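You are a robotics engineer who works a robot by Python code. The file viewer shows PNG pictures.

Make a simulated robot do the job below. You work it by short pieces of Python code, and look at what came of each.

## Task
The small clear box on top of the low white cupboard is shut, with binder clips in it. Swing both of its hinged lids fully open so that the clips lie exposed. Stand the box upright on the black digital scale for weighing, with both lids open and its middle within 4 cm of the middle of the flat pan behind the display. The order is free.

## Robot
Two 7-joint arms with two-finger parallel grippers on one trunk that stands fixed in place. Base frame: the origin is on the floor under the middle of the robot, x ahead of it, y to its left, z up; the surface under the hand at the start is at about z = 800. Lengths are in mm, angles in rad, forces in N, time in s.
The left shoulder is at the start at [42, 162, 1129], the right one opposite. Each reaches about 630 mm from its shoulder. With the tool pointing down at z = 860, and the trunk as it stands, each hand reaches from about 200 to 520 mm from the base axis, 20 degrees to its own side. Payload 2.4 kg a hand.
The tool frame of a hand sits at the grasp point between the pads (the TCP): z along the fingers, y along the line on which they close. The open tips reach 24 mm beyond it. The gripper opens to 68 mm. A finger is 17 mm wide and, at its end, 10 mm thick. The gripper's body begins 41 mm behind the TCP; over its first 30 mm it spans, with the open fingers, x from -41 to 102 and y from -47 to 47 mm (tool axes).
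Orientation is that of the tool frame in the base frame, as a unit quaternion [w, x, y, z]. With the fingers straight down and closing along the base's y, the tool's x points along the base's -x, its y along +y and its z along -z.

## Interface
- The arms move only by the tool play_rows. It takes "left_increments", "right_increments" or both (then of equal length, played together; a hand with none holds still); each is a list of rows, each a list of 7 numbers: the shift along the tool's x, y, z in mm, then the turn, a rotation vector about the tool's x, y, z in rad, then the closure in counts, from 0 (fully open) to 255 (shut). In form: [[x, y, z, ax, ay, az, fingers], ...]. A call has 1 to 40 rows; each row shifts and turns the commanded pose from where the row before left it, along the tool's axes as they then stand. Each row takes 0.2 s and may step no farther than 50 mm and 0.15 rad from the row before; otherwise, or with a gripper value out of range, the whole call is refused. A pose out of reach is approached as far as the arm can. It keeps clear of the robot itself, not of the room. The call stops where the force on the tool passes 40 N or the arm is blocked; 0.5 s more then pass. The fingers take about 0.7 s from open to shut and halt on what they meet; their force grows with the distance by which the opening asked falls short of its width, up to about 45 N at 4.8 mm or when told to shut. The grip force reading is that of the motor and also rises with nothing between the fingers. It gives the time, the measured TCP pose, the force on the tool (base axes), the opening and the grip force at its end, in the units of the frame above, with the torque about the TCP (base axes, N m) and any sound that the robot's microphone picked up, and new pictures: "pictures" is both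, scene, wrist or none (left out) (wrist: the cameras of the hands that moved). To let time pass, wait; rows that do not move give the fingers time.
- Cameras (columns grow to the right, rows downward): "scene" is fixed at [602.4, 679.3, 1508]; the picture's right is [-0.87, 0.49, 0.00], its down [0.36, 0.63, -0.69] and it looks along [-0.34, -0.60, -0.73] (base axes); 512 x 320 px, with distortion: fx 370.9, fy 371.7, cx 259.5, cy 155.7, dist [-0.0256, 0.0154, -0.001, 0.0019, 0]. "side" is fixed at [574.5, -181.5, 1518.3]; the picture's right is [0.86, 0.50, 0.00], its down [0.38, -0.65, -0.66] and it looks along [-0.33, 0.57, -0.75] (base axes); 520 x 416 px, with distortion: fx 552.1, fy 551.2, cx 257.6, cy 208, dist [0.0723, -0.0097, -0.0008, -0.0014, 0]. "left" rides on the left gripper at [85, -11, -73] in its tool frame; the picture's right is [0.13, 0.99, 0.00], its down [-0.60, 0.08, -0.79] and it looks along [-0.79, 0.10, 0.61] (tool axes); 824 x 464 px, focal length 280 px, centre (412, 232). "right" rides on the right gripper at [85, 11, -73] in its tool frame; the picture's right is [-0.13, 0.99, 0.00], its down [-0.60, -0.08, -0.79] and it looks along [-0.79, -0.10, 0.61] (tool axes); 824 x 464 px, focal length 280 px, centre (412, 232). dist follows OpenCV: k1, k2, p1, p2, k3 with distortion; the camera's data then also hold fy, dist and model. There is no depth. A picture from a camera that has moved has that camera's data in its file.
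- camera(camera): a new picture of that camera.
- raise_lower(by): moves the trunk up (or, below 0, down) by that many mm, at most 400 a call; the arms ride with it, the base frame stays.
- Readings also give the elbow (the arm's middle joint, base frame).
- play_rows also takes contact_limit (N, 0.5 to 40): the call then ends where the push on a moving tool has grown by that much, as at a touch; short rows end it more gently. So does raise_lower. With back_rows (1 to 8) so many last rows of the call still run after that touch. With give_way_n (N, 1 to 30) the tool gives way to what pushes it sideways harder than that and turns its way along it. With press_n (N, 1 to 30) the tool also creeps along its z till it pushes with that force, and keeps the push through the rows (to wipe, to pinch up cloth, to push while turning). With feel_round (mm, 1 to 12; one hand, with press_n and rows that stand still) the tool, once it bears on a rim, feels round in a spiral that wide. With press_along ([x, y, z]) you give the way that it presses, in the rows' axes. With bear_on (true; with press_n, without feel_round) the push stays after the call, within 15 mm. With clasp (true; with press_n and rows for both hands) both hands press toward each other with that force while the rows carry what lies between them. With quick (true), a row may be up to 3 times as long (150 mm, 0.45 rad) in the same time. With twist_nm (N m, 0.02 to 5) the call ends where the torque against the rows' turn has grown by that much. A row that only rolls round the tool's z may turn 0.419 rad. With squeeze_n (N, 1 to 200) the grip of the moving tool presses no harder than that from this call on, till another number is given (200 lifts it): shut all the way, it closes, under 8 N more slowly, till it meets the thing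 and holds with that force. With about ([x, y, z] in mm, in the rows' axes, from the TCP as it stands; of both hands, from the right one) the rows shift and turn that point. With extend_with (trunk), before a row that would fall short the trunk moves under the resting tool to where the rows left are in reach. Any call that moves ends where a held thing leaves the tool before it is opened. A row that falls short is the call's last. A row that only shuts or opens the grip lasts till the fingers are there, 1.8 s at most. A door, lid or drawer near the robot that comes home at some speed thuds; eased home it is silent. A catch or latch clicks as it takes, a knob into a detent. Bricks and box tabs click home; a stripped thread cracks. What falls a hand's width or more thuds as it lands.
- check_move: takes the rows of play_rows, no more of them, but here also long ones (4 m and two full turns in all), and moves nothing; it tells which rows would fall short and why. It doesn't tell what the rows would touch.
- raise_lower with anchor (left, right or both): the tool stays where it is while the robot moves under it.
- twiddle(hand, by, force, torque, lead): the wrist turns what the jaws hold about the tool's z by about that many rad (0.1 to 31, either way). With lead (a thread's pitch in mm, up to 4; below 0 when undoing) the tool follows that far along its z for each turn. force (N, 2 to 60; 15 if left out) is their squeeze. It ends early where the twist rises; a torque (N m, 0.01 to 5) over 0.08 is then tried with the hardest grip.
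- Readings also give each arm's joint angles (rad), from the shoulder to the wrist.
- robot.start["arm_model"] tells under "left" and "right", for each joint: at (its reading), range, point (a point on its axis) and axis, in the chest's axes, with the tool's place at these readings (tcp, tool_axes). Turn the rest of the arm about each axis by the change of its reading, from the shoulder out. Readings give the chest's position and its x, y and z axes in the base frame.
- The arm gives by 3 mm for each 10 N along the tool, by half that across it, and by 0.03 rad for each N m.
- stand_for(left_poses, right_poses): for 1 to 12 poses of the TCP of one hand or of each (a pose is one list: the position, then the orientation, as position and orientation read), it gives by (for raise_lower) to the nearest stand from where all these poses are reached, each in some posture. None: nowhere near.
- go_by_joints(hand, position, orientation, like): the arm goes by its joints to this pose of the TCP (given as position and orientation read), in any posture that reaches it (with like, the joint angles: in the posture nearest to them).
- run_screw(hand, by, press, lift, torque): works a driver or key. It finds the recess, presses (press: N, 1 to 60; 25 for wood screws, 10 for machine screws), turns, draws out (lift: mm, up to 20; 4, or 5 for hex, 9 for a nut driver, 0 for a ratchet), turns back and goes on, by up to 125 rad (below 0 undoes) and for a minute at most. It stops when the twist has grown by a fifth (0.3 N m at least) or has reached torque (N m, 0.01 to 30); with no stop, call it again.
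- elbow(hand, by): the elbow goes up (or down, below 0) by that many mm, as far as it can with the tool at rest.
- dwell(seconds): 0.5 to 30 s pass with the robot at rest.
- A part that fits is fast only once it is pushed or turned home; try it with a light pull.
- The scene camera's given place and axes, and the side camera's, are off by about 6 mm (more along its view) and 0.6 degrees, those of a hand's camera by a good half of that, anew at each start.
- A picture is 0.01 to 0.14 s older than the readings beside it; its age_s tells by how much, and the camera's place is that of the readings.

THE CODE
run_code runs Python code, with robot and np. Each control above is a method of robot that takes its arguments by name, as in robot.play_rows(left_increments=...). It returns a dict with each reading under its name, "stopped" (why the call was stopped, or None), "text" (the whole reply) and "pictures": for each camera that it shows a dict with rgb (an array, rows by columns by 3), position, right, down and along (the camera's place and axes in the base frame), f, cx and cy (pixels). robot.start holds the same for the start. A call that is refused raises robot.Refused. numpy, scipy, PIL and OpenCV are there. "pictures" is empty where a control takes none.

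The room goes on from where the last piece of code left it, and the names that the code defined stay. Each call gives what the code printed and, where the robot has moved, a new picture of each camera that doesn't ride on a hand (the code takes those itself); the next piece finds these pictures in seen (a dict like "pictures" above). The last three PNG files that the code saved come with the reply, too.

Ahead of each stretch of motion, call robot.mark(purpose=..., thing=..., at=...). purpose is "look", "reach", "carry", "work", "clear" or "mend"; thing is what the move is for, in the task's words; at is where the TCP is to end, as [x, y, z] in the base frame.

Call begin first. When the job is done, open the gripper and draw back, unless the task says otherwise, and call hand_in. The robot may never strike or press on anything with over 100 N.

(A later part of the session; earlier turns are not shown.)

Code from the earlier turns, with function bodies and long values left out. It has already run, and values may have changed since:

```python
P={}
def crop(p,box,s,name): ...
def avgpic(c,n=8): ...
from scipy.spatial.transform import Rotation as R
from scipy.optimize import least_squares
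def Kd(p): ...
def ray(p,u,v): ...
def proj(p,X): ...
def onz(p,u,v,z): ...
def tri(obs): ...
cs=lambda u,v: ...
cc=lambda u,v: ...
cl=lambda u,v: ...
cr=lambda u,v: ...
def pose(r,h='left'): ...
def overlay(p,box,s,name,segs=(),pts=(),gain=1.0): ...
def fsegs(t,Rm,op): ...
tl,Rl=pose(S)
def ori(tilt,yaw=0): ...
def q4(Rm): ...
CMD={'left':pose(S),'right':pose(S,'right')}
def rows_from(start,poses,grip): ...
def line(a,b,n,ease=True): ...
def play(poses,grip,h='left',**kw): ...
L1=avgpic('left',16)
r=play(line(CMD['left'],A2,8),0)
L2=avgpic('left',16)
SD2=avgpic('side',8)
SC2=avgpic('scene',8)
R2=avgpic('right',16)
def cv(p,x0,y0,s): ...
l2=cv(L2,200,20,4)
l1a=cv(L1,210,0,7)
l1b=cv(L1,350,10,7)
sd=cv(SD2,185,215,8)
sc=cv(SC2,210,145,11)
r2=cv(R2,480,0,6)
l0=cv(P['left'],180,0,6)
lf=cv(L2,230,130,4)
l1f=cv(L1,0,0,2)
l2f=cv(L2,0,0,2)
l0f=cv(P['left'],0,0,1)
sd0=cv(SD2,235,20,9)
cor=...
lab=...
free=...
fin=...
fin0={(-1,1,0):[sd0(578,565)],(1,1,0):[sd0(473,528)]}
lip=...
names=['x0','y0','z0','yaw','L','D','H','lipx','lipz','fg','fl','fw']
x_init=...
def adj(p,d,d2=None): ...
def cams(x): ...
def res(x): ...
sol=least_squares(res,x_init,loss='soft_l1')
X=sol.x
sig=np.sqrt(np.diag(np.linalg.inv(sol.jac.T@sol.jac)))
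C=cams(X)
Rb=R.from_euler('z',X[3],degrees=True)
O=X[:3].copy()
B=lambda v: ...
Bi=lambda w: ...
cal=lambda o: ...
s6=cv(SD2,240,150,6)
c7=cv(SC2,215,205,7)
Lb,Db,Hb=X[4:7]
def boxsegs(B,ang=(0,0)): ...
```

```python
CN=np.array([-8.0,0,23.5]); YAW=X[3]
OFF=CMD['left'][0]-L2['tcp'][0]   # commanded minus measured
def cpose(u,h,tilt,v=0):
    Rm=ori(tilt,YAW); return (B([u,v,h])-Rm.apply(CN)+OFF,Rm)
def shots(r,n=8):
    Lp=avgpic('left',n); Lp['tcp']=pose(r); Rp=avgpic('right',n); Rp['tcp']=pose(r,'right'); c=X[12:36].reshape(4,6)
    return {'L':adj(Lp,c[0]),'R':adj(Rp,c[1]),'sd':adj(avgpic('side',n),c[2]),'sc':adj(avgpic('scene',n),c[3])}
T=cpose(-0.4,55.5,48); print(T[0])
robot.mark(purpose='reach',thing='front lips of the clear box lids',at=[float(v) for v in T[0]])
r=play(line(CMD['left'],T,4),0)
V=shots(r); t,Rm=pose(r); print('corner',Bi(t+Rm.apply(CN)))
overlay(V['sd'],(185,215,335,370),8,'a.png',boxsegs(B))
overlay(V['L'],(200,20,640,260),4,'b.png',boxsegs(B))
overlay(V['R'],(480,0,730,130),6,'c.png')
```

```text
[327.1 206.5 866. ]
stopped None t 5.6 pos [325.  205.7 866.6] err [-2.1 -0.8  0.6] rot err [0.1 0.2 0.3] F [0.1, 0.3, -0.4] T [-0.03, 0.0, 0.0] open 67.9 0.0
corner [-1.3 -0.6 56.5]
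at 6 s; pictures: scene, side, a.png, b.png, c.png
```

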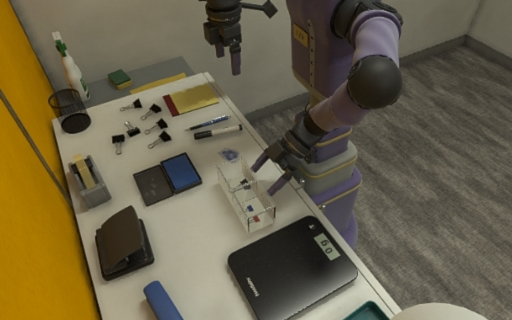

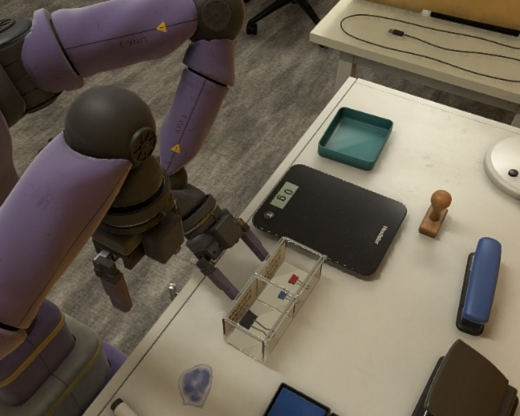

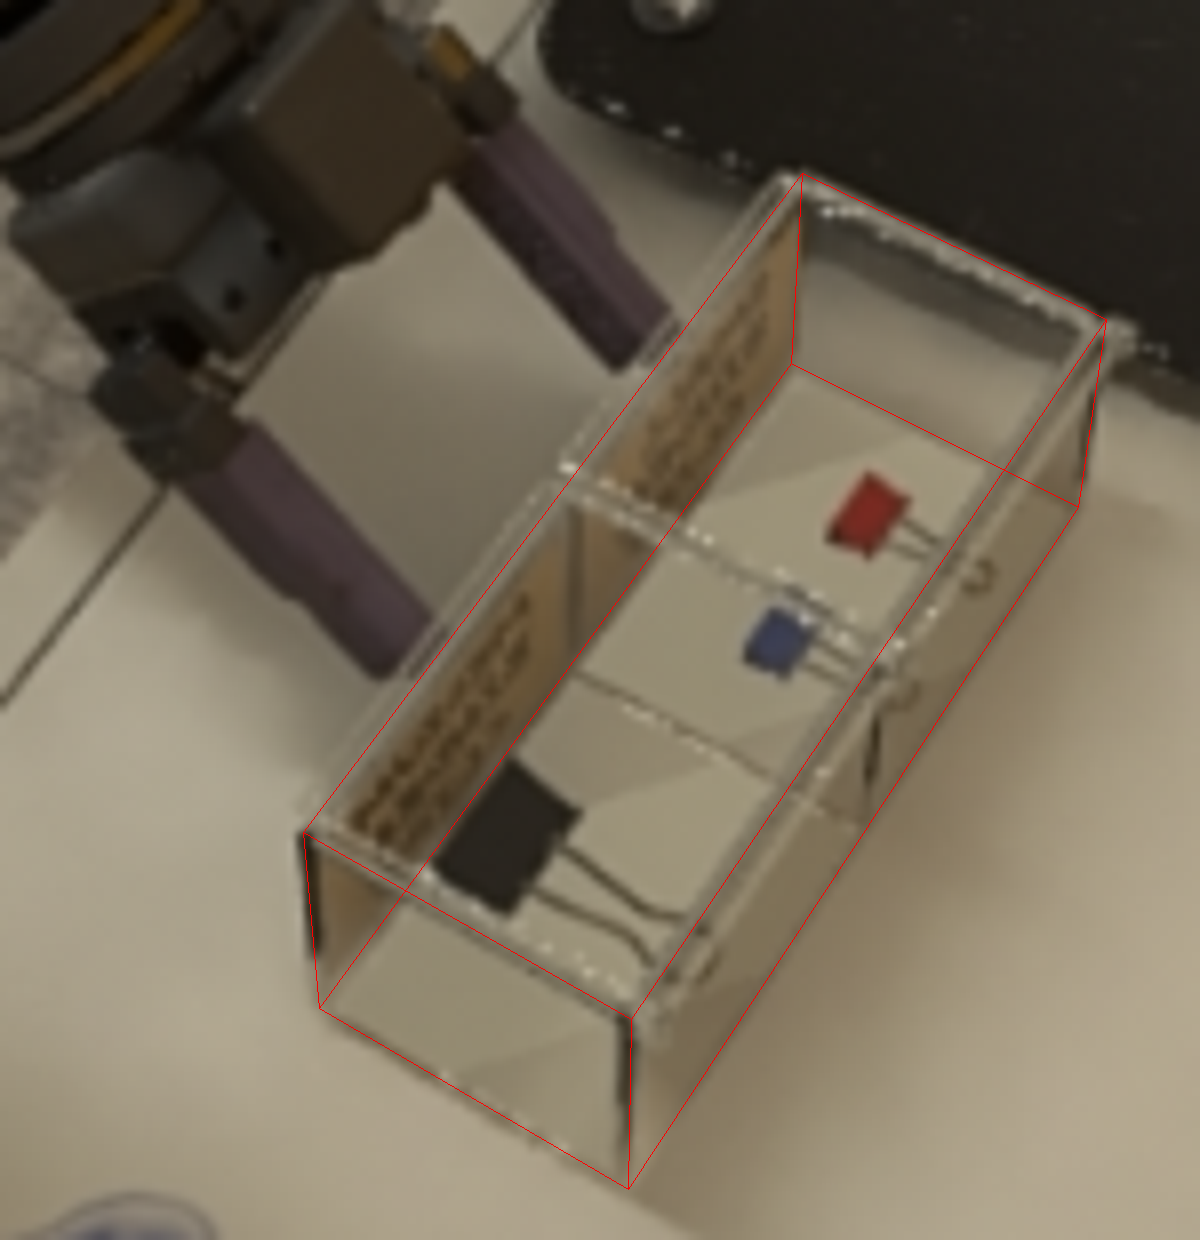

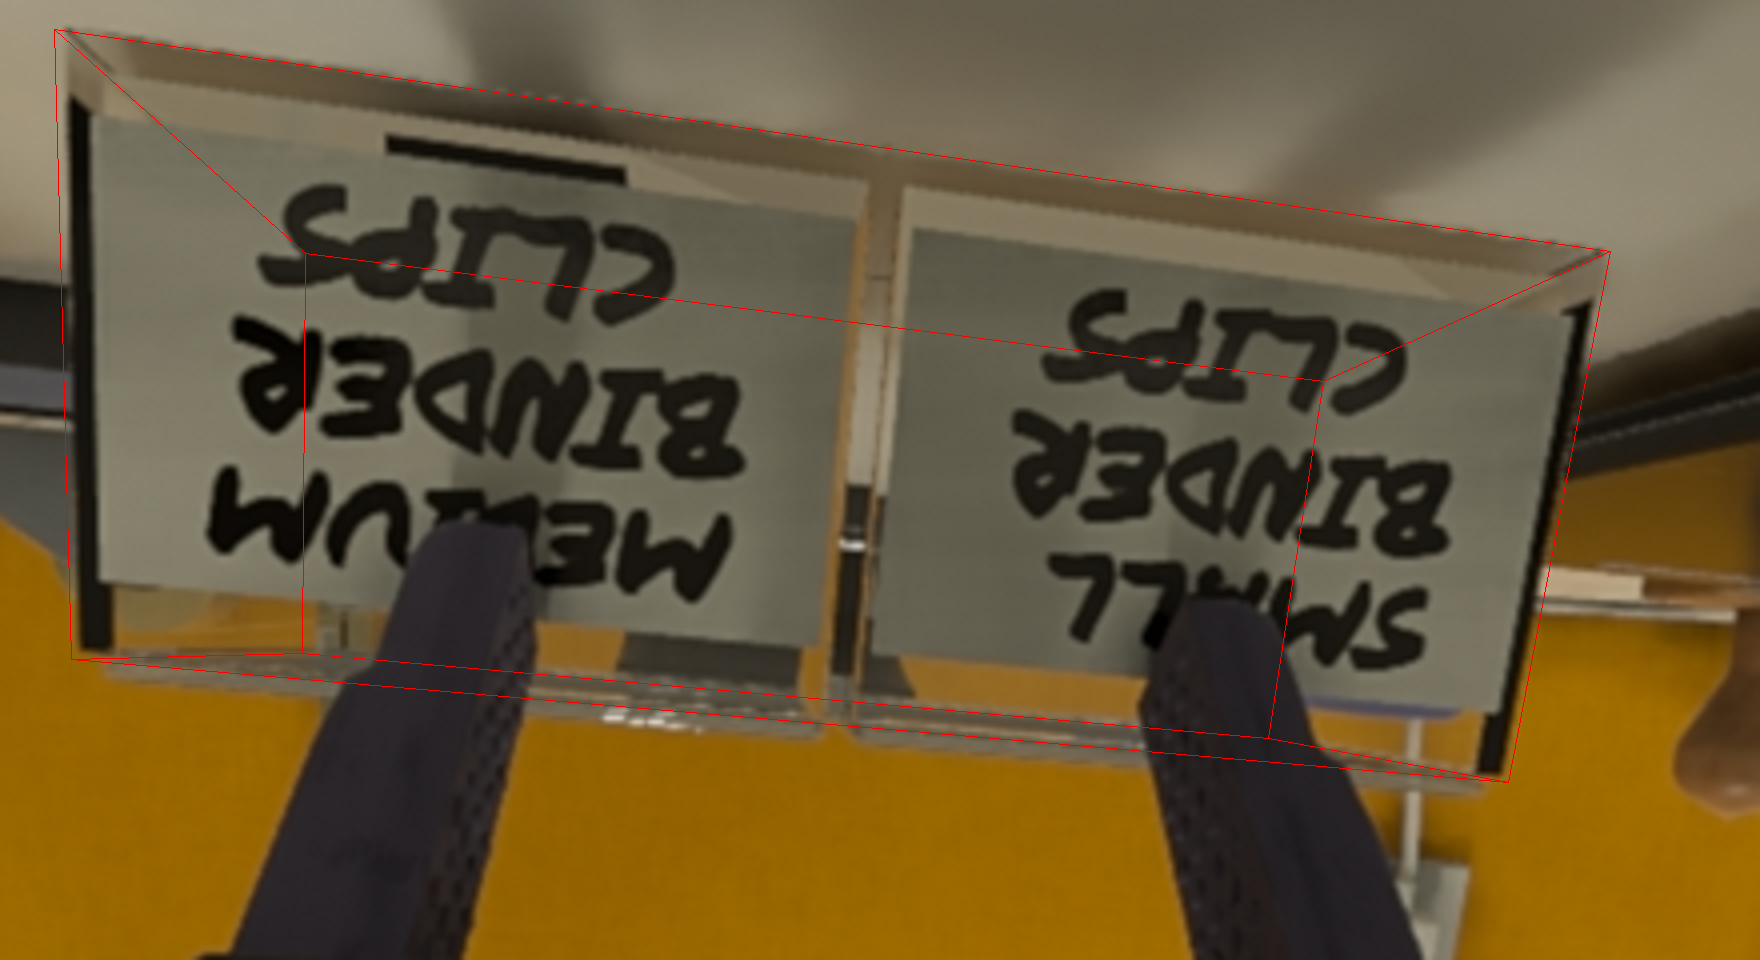

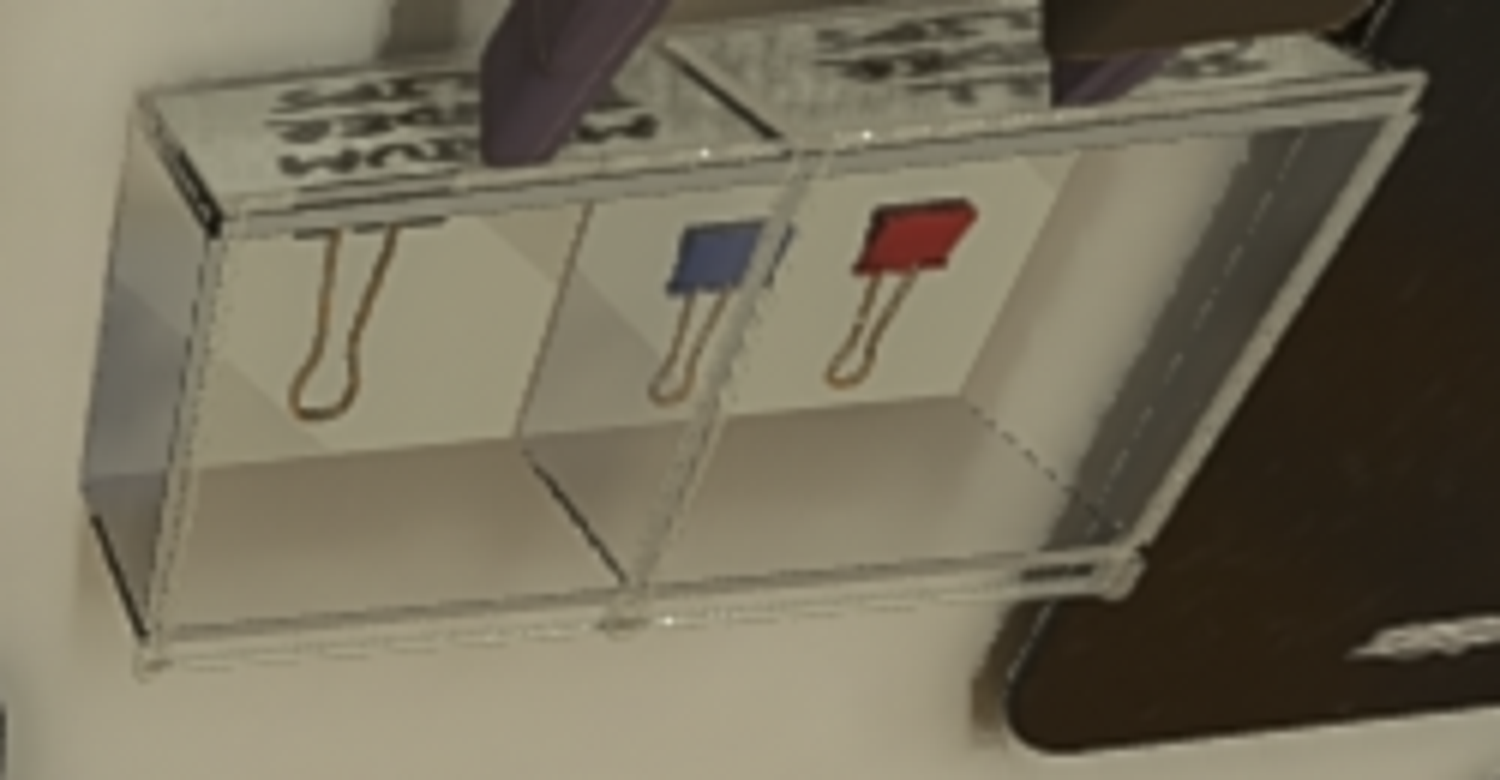

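```python
from scipy.ndimage import map_coordinates, gaussian_filter
def gray(p): 
    g=p['rgb'].astype(float).mean(2); return gaussian_filter(g,.8)/gaussian_filter(g,8)
def samp(g,p,Xs): uv=proj(p,Xs); return map_coordinates(g,[uv[:,1],uv[:,0]],order=1,mode='nearest')
vv,hh=np.meshgrid(np.r_[-75:-8:.6,8:75:.6],np.arange(9,52,.6)); m=~((np.abs(np.abs(vv)-40)<13)&(hh>38))
G=np.stack([np.zeros(m.sum())-.2,vv[m],hh[m]],1); ref=samp(gray(C['L2']),C['L2'],B(G))
def cam_by_label(p):
    g=gray(p); q=dict(p); q.pop('tcp')
    s=least_squares(lambda d:samp(g,adj(q,d),B(G))-ref,np.zeros(6),diff_step=None,x_scale=[1,1,1,.3,.3,.3],loss='soft_l1',f_scale=.1)
    return adj(q,s.x),s.x
def camR(p): return R.from_matrix(np.stack([p['right'],p['down'],p['along']],1))
q,d=cam_by_label(V['L']); print(d.round(2).tolist())
for s in (-38,38):
    c_cam=camR(C['L2']).inv().apply(L2['tcp'][0]+L2['tcp'][1].apply(CN+[0,s,0])-C['L2']['position'])
    print(Bi(q['position']+camR(q).apply(c_cam)))
```

```text
[-1.4, 0.01, 0.66, -0.13, -0.04, -0.01]
[ -1.  -37.8  56.5]
[-1.2 38.2 56.5]
at 6 s; pictures: none, as the robot has not moved
```

```python
OFF=OFF+[0.7,0,-1.0]
ps=[cpose(u,h,48) for u,h in [(0.1,57.2),(0.4,59.5),(0.7,62.5),(2,66),(4,70)]]
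robot.mark(purpose='work',thing='both hinged lids of the clear box',at=[float(v) for v in ps[-1][0]])
r=play(ps,0)
V=shots(r); t,Rm=pose(r); print('corner',Bi(t+Rm.apply(CN)))
overlay(V['sd'],(185,215,335,370),8,'a.png',boxsegs(B))
overlay(V['L'],(200,0,640,260),4,'b.png',boxsegs(B))
overlay(V['R'],(480,0,730,130),6,'c.png')
```

```text
stopped None t 7.1 pos [330.3 207.4 878.7] err [-1.9  1.1 -0.8] rot err [0.1 0.2 0.3] F [-0.9, 0.0, -0.3] T [0.01, 0.0, -0.01] open 67.9 0.1
corner [ 3.9  1.3 68.6]
at 7 s; pictures: scene, side, a.png, b.png, c.png
```

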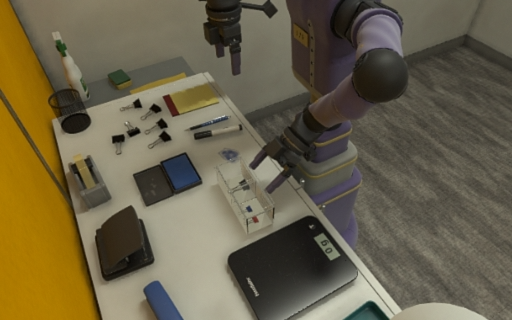

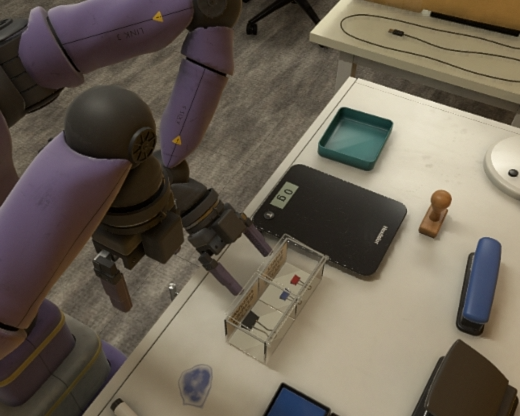

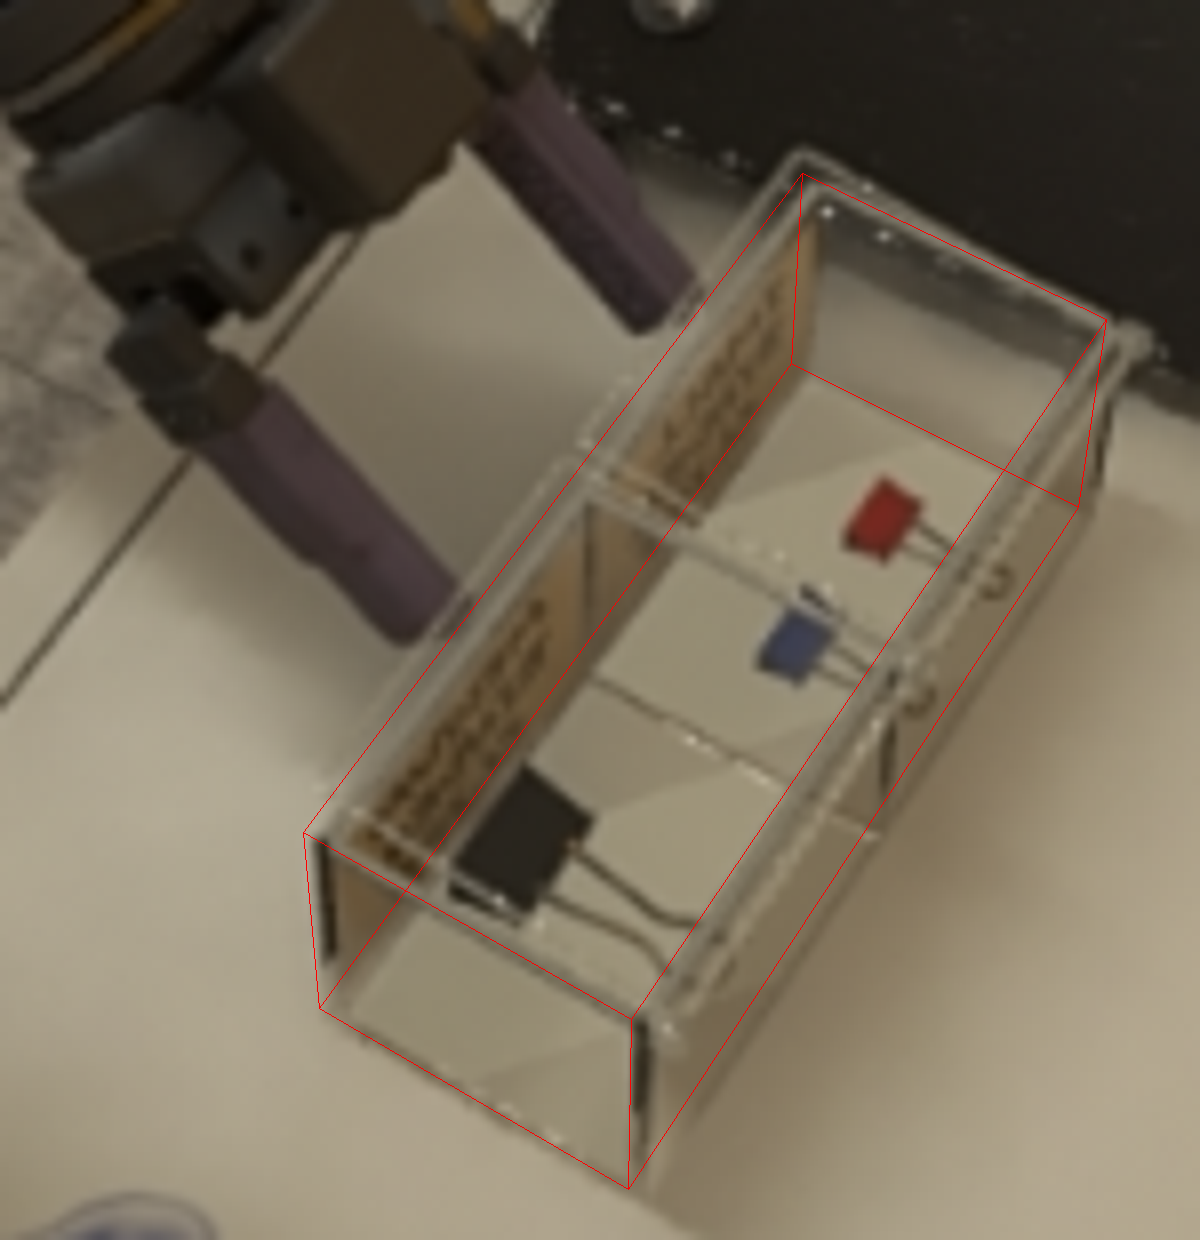

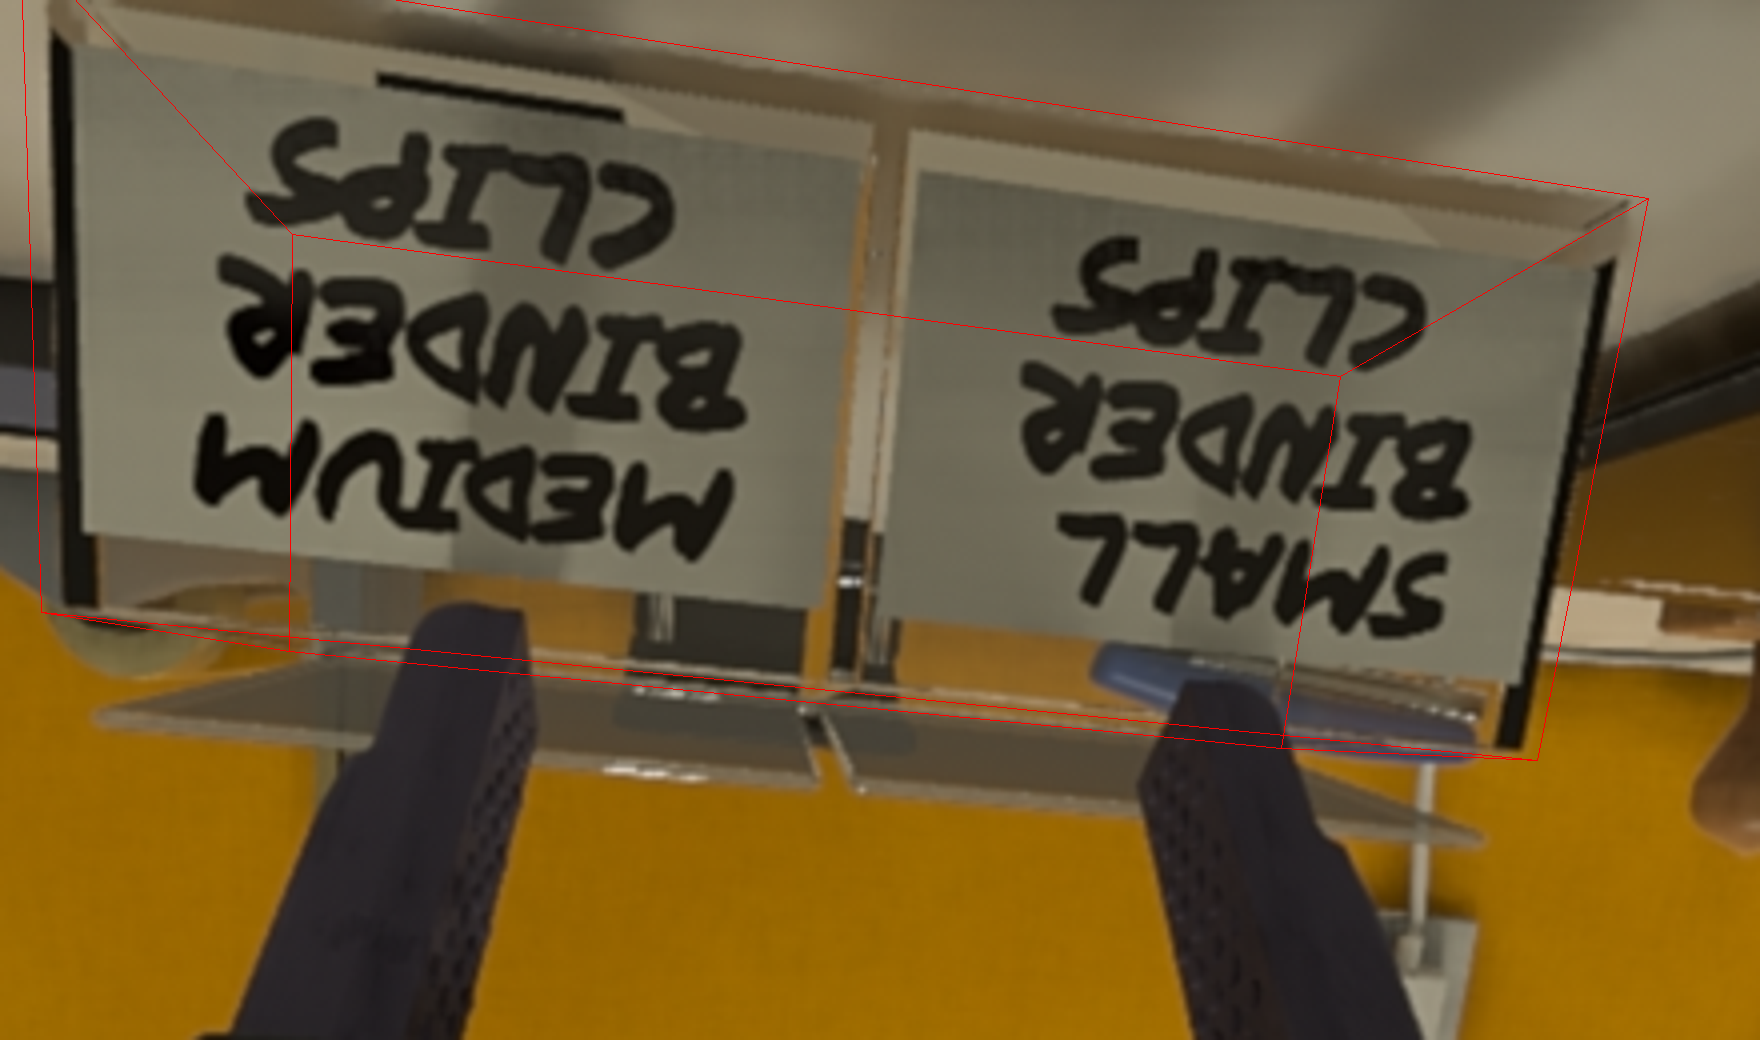

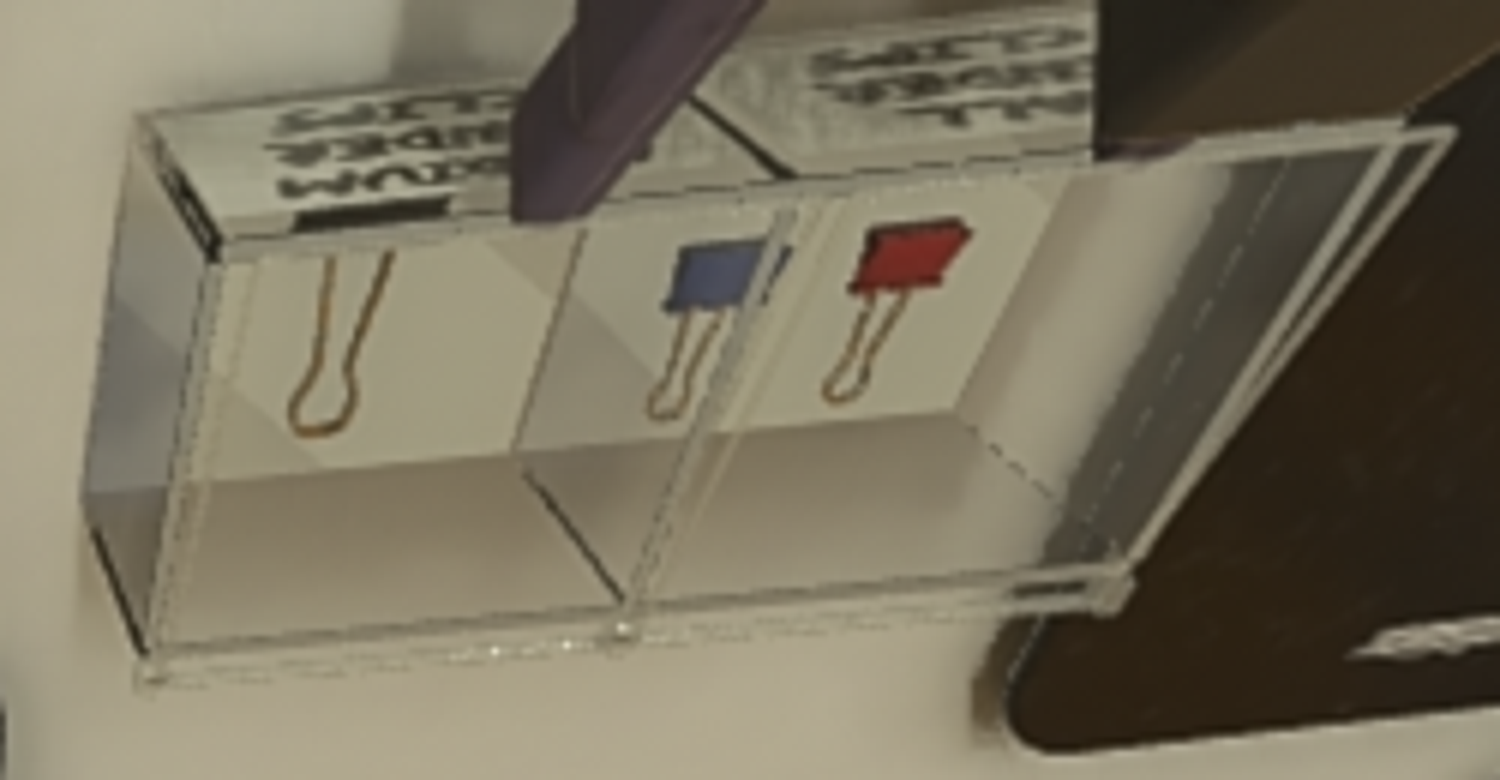

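```python
O0=O.copy(); Rb0=Rb; B0=lambda v:O0+Rb0.apply(v)
def box_by_side(p,init=(0,0,0)):
    # clips on the box floor, tracked in the side picture
    uu,v2=np.meshgrid(np.arange(14,48,1.),np.arange(-70,70,1.)); Gs=np.stack([uu.ravel(),v2.ravel(),np.full(uu.size,7.)],1)
    g0=gaussian_filter(C['sd']['rgb'][...,1].astype(float),1); r0=samp(g0,C['sd'],B0(Gs))
    from scipy.ndimage import binary_dilation
    mk=binary_dilation((r0<85).reshape(uu.shape),iterations=4).ravel(); Gs=Gs[mk]; r0=r0[mk]; r0=(r0-r0.mean())/r0.std()
    g=gaussian_filter(p['rgb'][...,1].astype(float),1)
    def f(d):
        a=samp(g,p,O0+[d[0],d[1],0]+(R.from_euler('z',d[2],degrees=True)*Rb0).apply(Gs)); return (a-a.mean())/a.std()-r0
    s=least_squares(f,np.array(init,float)+.01,loss='soft_l1',f_scale=.3); return s.x,np.sqrt(np.mean(s.fun**2))
d,e=box_by_side(V['sd'],(3,0,0)); print(d.round(2).tolist(),e)
def setbox(d):
    global O,Rb,YAW
    O=O0+[d[0],d[1],0]; YAW=X[3]+d[2]; Rb=R.from_euler('z',YAW,degrees=True)
setbox(d)
q,dd=cam_by_label(V['L']); print(dd.round(2).tolist())
def corners(q):
    for s in (-38,38):
        c_cam=camR(C['L2']).inv().apply(L2['tcp'][0]+L2['tcp'][1].apply(CN+[0,s,0])-C['L2']['position'])
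        print('corner by label',Bi(q['position']+camR(q).apply(c_cam)))
corners(q)
print('corner by reading',Bi(t+Rm.apply(CN)),'by cmd',Bi(CMD['left'][0]-OFF+CMD['left'][1].apply(CN)))
a=cv(q,200,0,4); b=cv(V['sd'],185,215,8)
for o in [[a(93,720),b(320,785)],[a(1485,843),b(803,150)]]: Xh,e=tri(o); print(Bi(Xh),e)
```

```text
[2.91, 0.49, -0.09] 0.1689045456301039
[-0.46, 0.74, 0.91, -0.02, -0.1, -0.16]
corner by label [ -0.1 -37.   69.6]
corner by label [-0.2 39.  69.6]
corner by reading [ 1.   0.7 68.6] by cmd [ 1.1 -0.6 70. ]
[ -1.2 -79.9  72.6] [array([-0.5, -0.1]), array([ 0.1, -0.1])]
[-1.6 79.3 72.4] [array([-0.1, -0.1]), array([ 0., -0.])]
at 7 s; pictures: none, as the robot has not moved
```

```python
HU,HH=68.3,62.
def arc(al,rad,tilt): a=np.radians(al); return cpose(HU-rad*np.cos(a),HH+rad*np.sin(a),tilt,v=-0.5)
als=[10,15,21,27,33,39,45,51,57,63,69,75]
rad=np.interp(als,[6.8,20,33,45,60,75],[67.7,67.2,66.3,64.3,61.5,60.5])
til=np.interp(als,[6.8,45,75],[48,48,41])
ps=[arc(*v) for v in zip(als,rad,til)]
print(robot.check_move(left_increments=rows_from(CMD['left'],ps,0))['text'])
robot.mark(purpose='work',thing='both hinged lids of the clear box',at=[float(v) for v in ps[-1][0]])
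def show(V,name=''):
    overlay(V['sd'],(195,185,365,375),6,'a.png',boxsegs(B))
    overlay(V['L'],(150,0,690,330),3,'b.png',boxsegs(B))
    overlay(V['sc'],(185,125,310,245),9,'c.png')
if 'every row' in robot.check_move(left_increments=rows_from(CMD['left'],ps,0))['text']:
    r=play(ps,0)
    V=shots(r); t,Rm=pose(r); print('corner',Bi(t+Rm.apply(CN)),r['left_joint angles']); show(V)
    print(box_by_side(V['sd'],d))
```

```text
every row is in reach
stopped None t 9.9 pos [383.7 203.5 934.2] err [-1.4 -0.9  1.6] rot err [0.  0.1 0.2] F [0.0, -0.3, 0.1] T [0.01, 0.01, -0.01] open 67.9 0.1
corner [ 53.2  -1.2 121.5] [-0.738, 2.365, 0.257, 2.271, 0.405, -0.707, 2.032]
(array([ 3.2, -0. ,  0.1]), np.float64(0.3529597500900684))
at 10 s; pictures: scene, side, a.png, b.png, c.png
```

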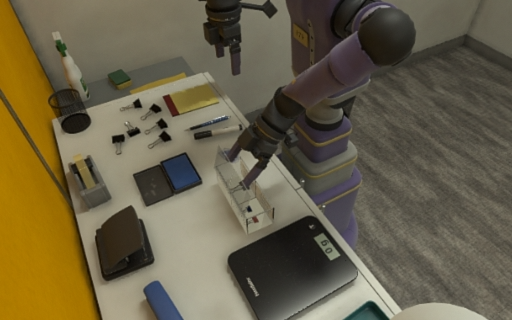

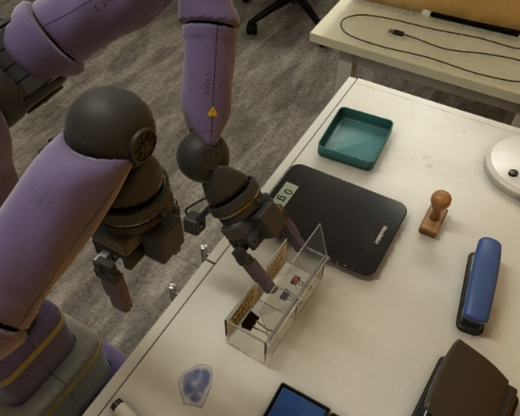

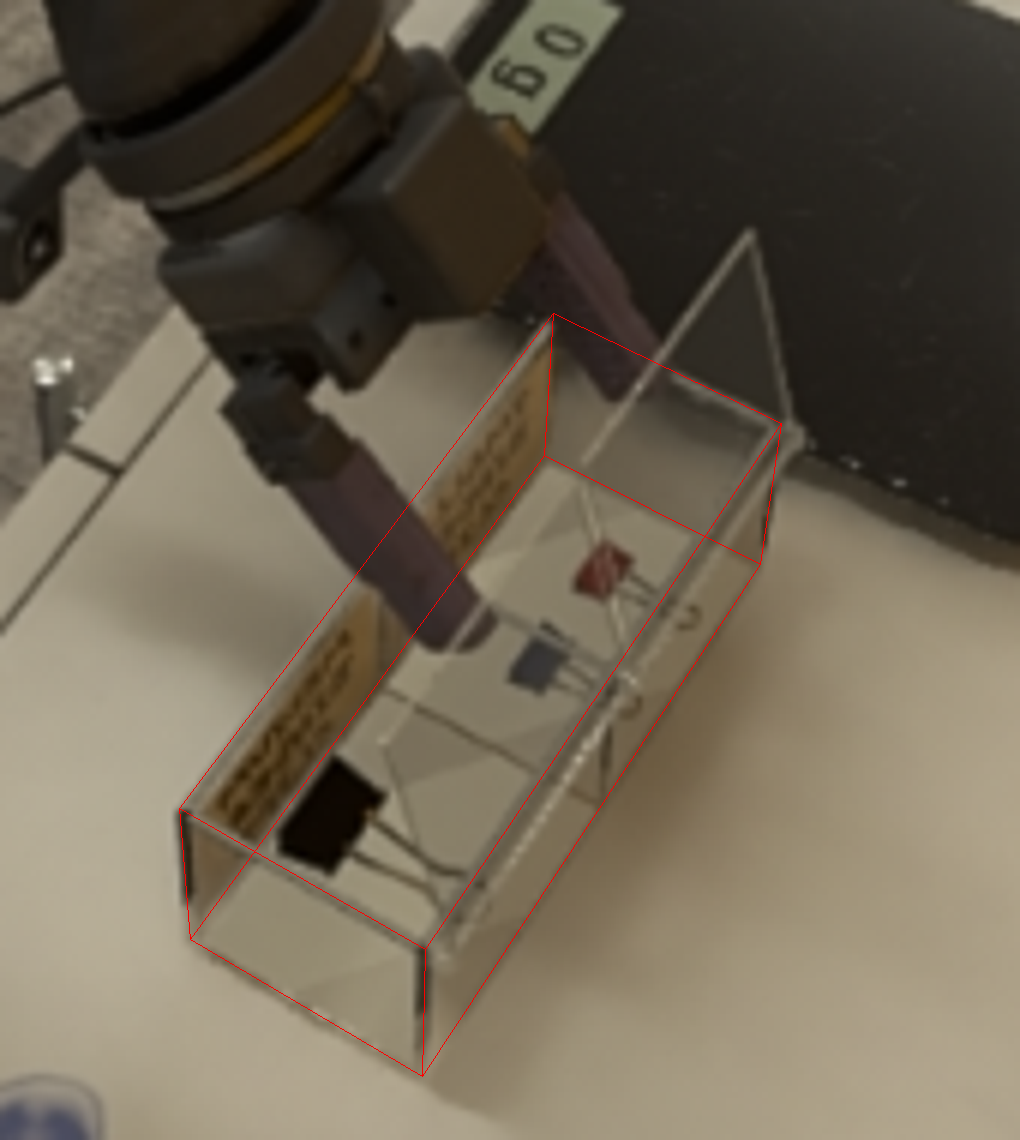

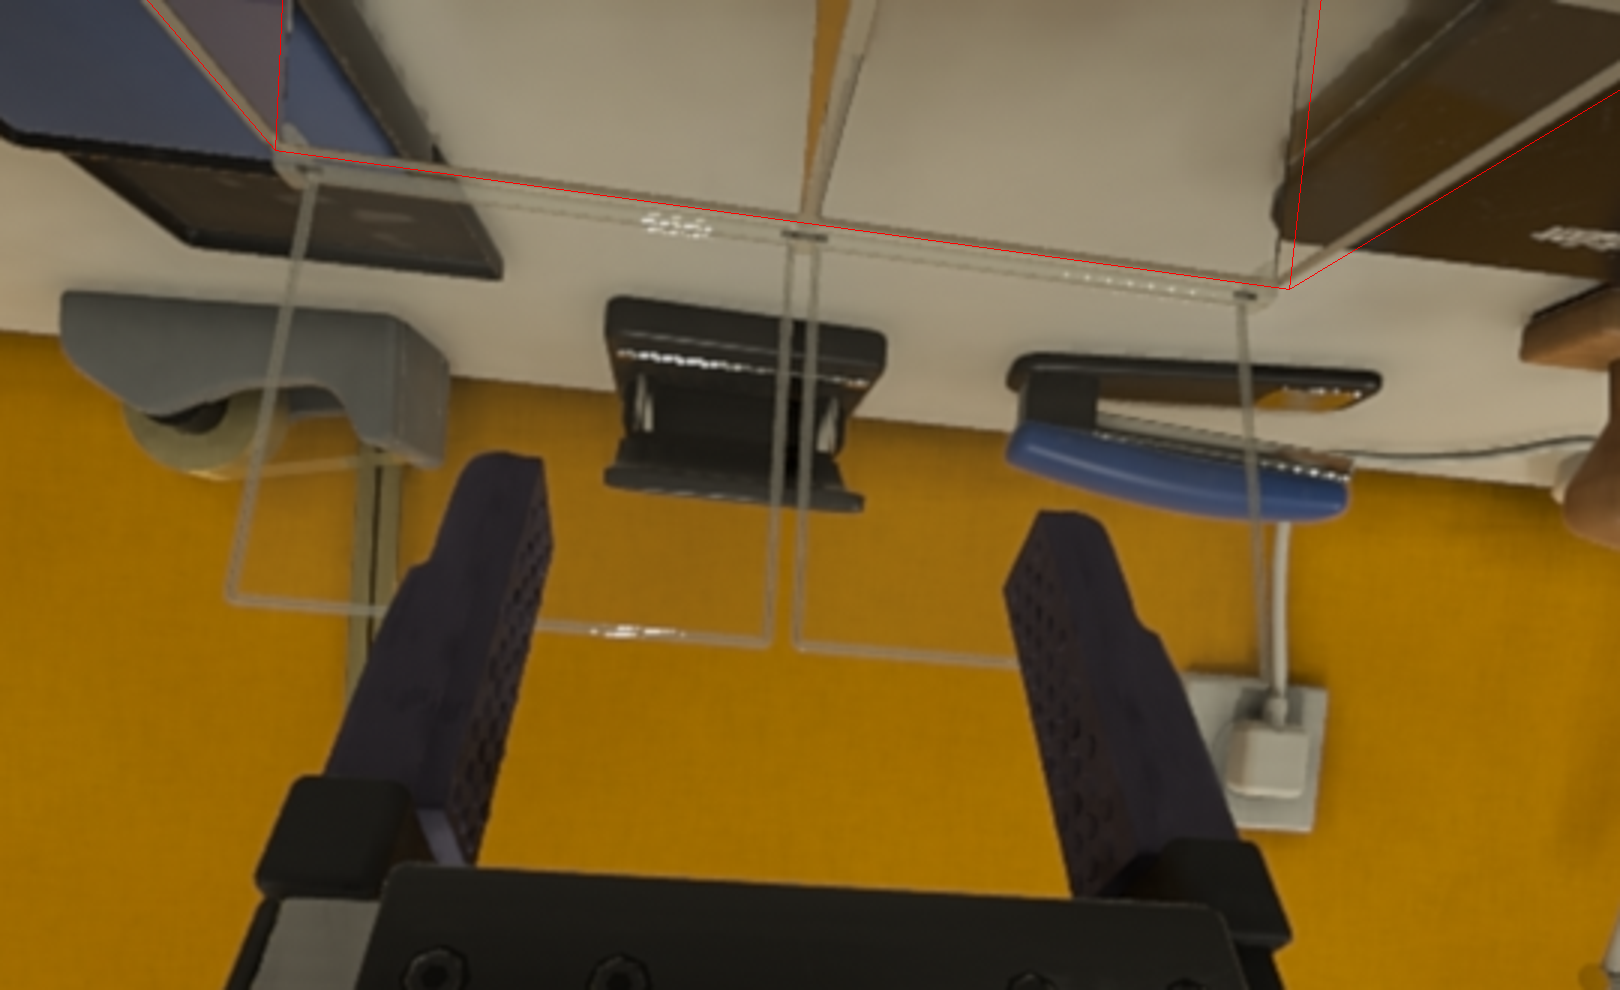

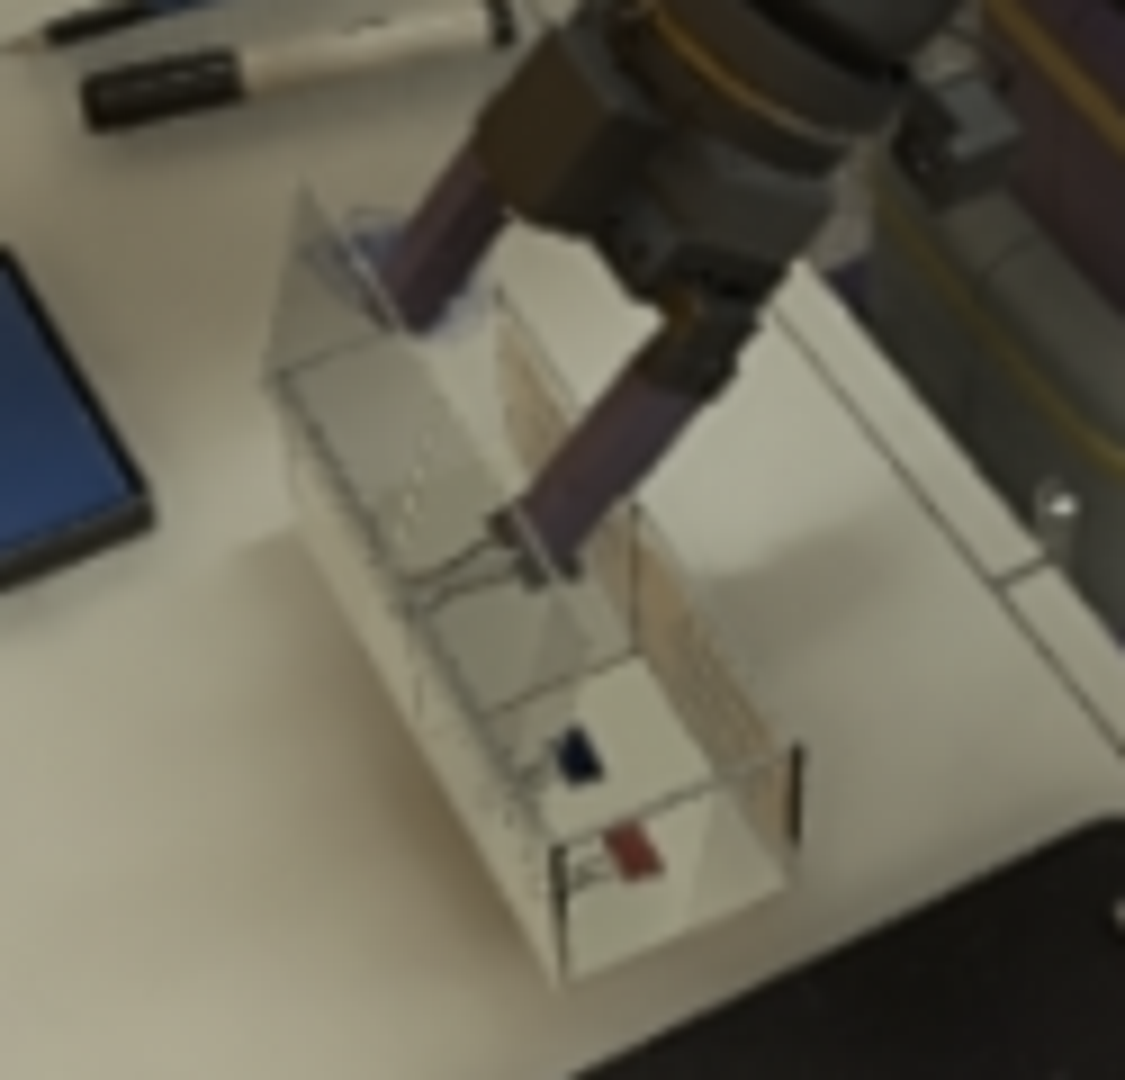

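```python
als=[81,87,92,96,99]
ps=[arc(a,60.5,np.interp(a,[75,99],[41,34])) for a in als]
robot.mark(purpose='work',thing='both hinged lids of the clear box',at=[float(v) for v in ps[-1][0]])
r=play(ps,0); print(r['text'][:200])
V=shots(r); t,Rm=pose(r); print('corner',Bi(t+Rm.apply(CN)),r['left_joint angles']); show(V)
print(box_by_side(V['sd'],d))
```

```text
stopped None t 11.4 pos [410.1 202.6 936.5] err [-1.8 -0.8  0. ] rot err [ 0.1 -0.2  0.2] F [-0.3, 1.3, -0.7] T [0.01, -0.01, 0.02] open 67.9 0.1
time: 11.4
left_position: [410.1, 202.6, 936.5]
left_orientation: [0.294, 0.017, 0.956, -0.004]
left_ft_force: [-0.3, 1.3, -0.7]
left_ft_torque: [0.01, -0.01, 0.02]
left_opening: 67.9
left_grasp_force
corner [ 78.   -1.1 121.4] [-0.738, 2.475, 0.295, 2.086, 0.796, -0.522, 1.763]
(array([-9.1,  1.4, -3.2]), np.float64(0.5079886157910461))
at 12 s; pictures: scene, side, a.png, b.png, c.png
```

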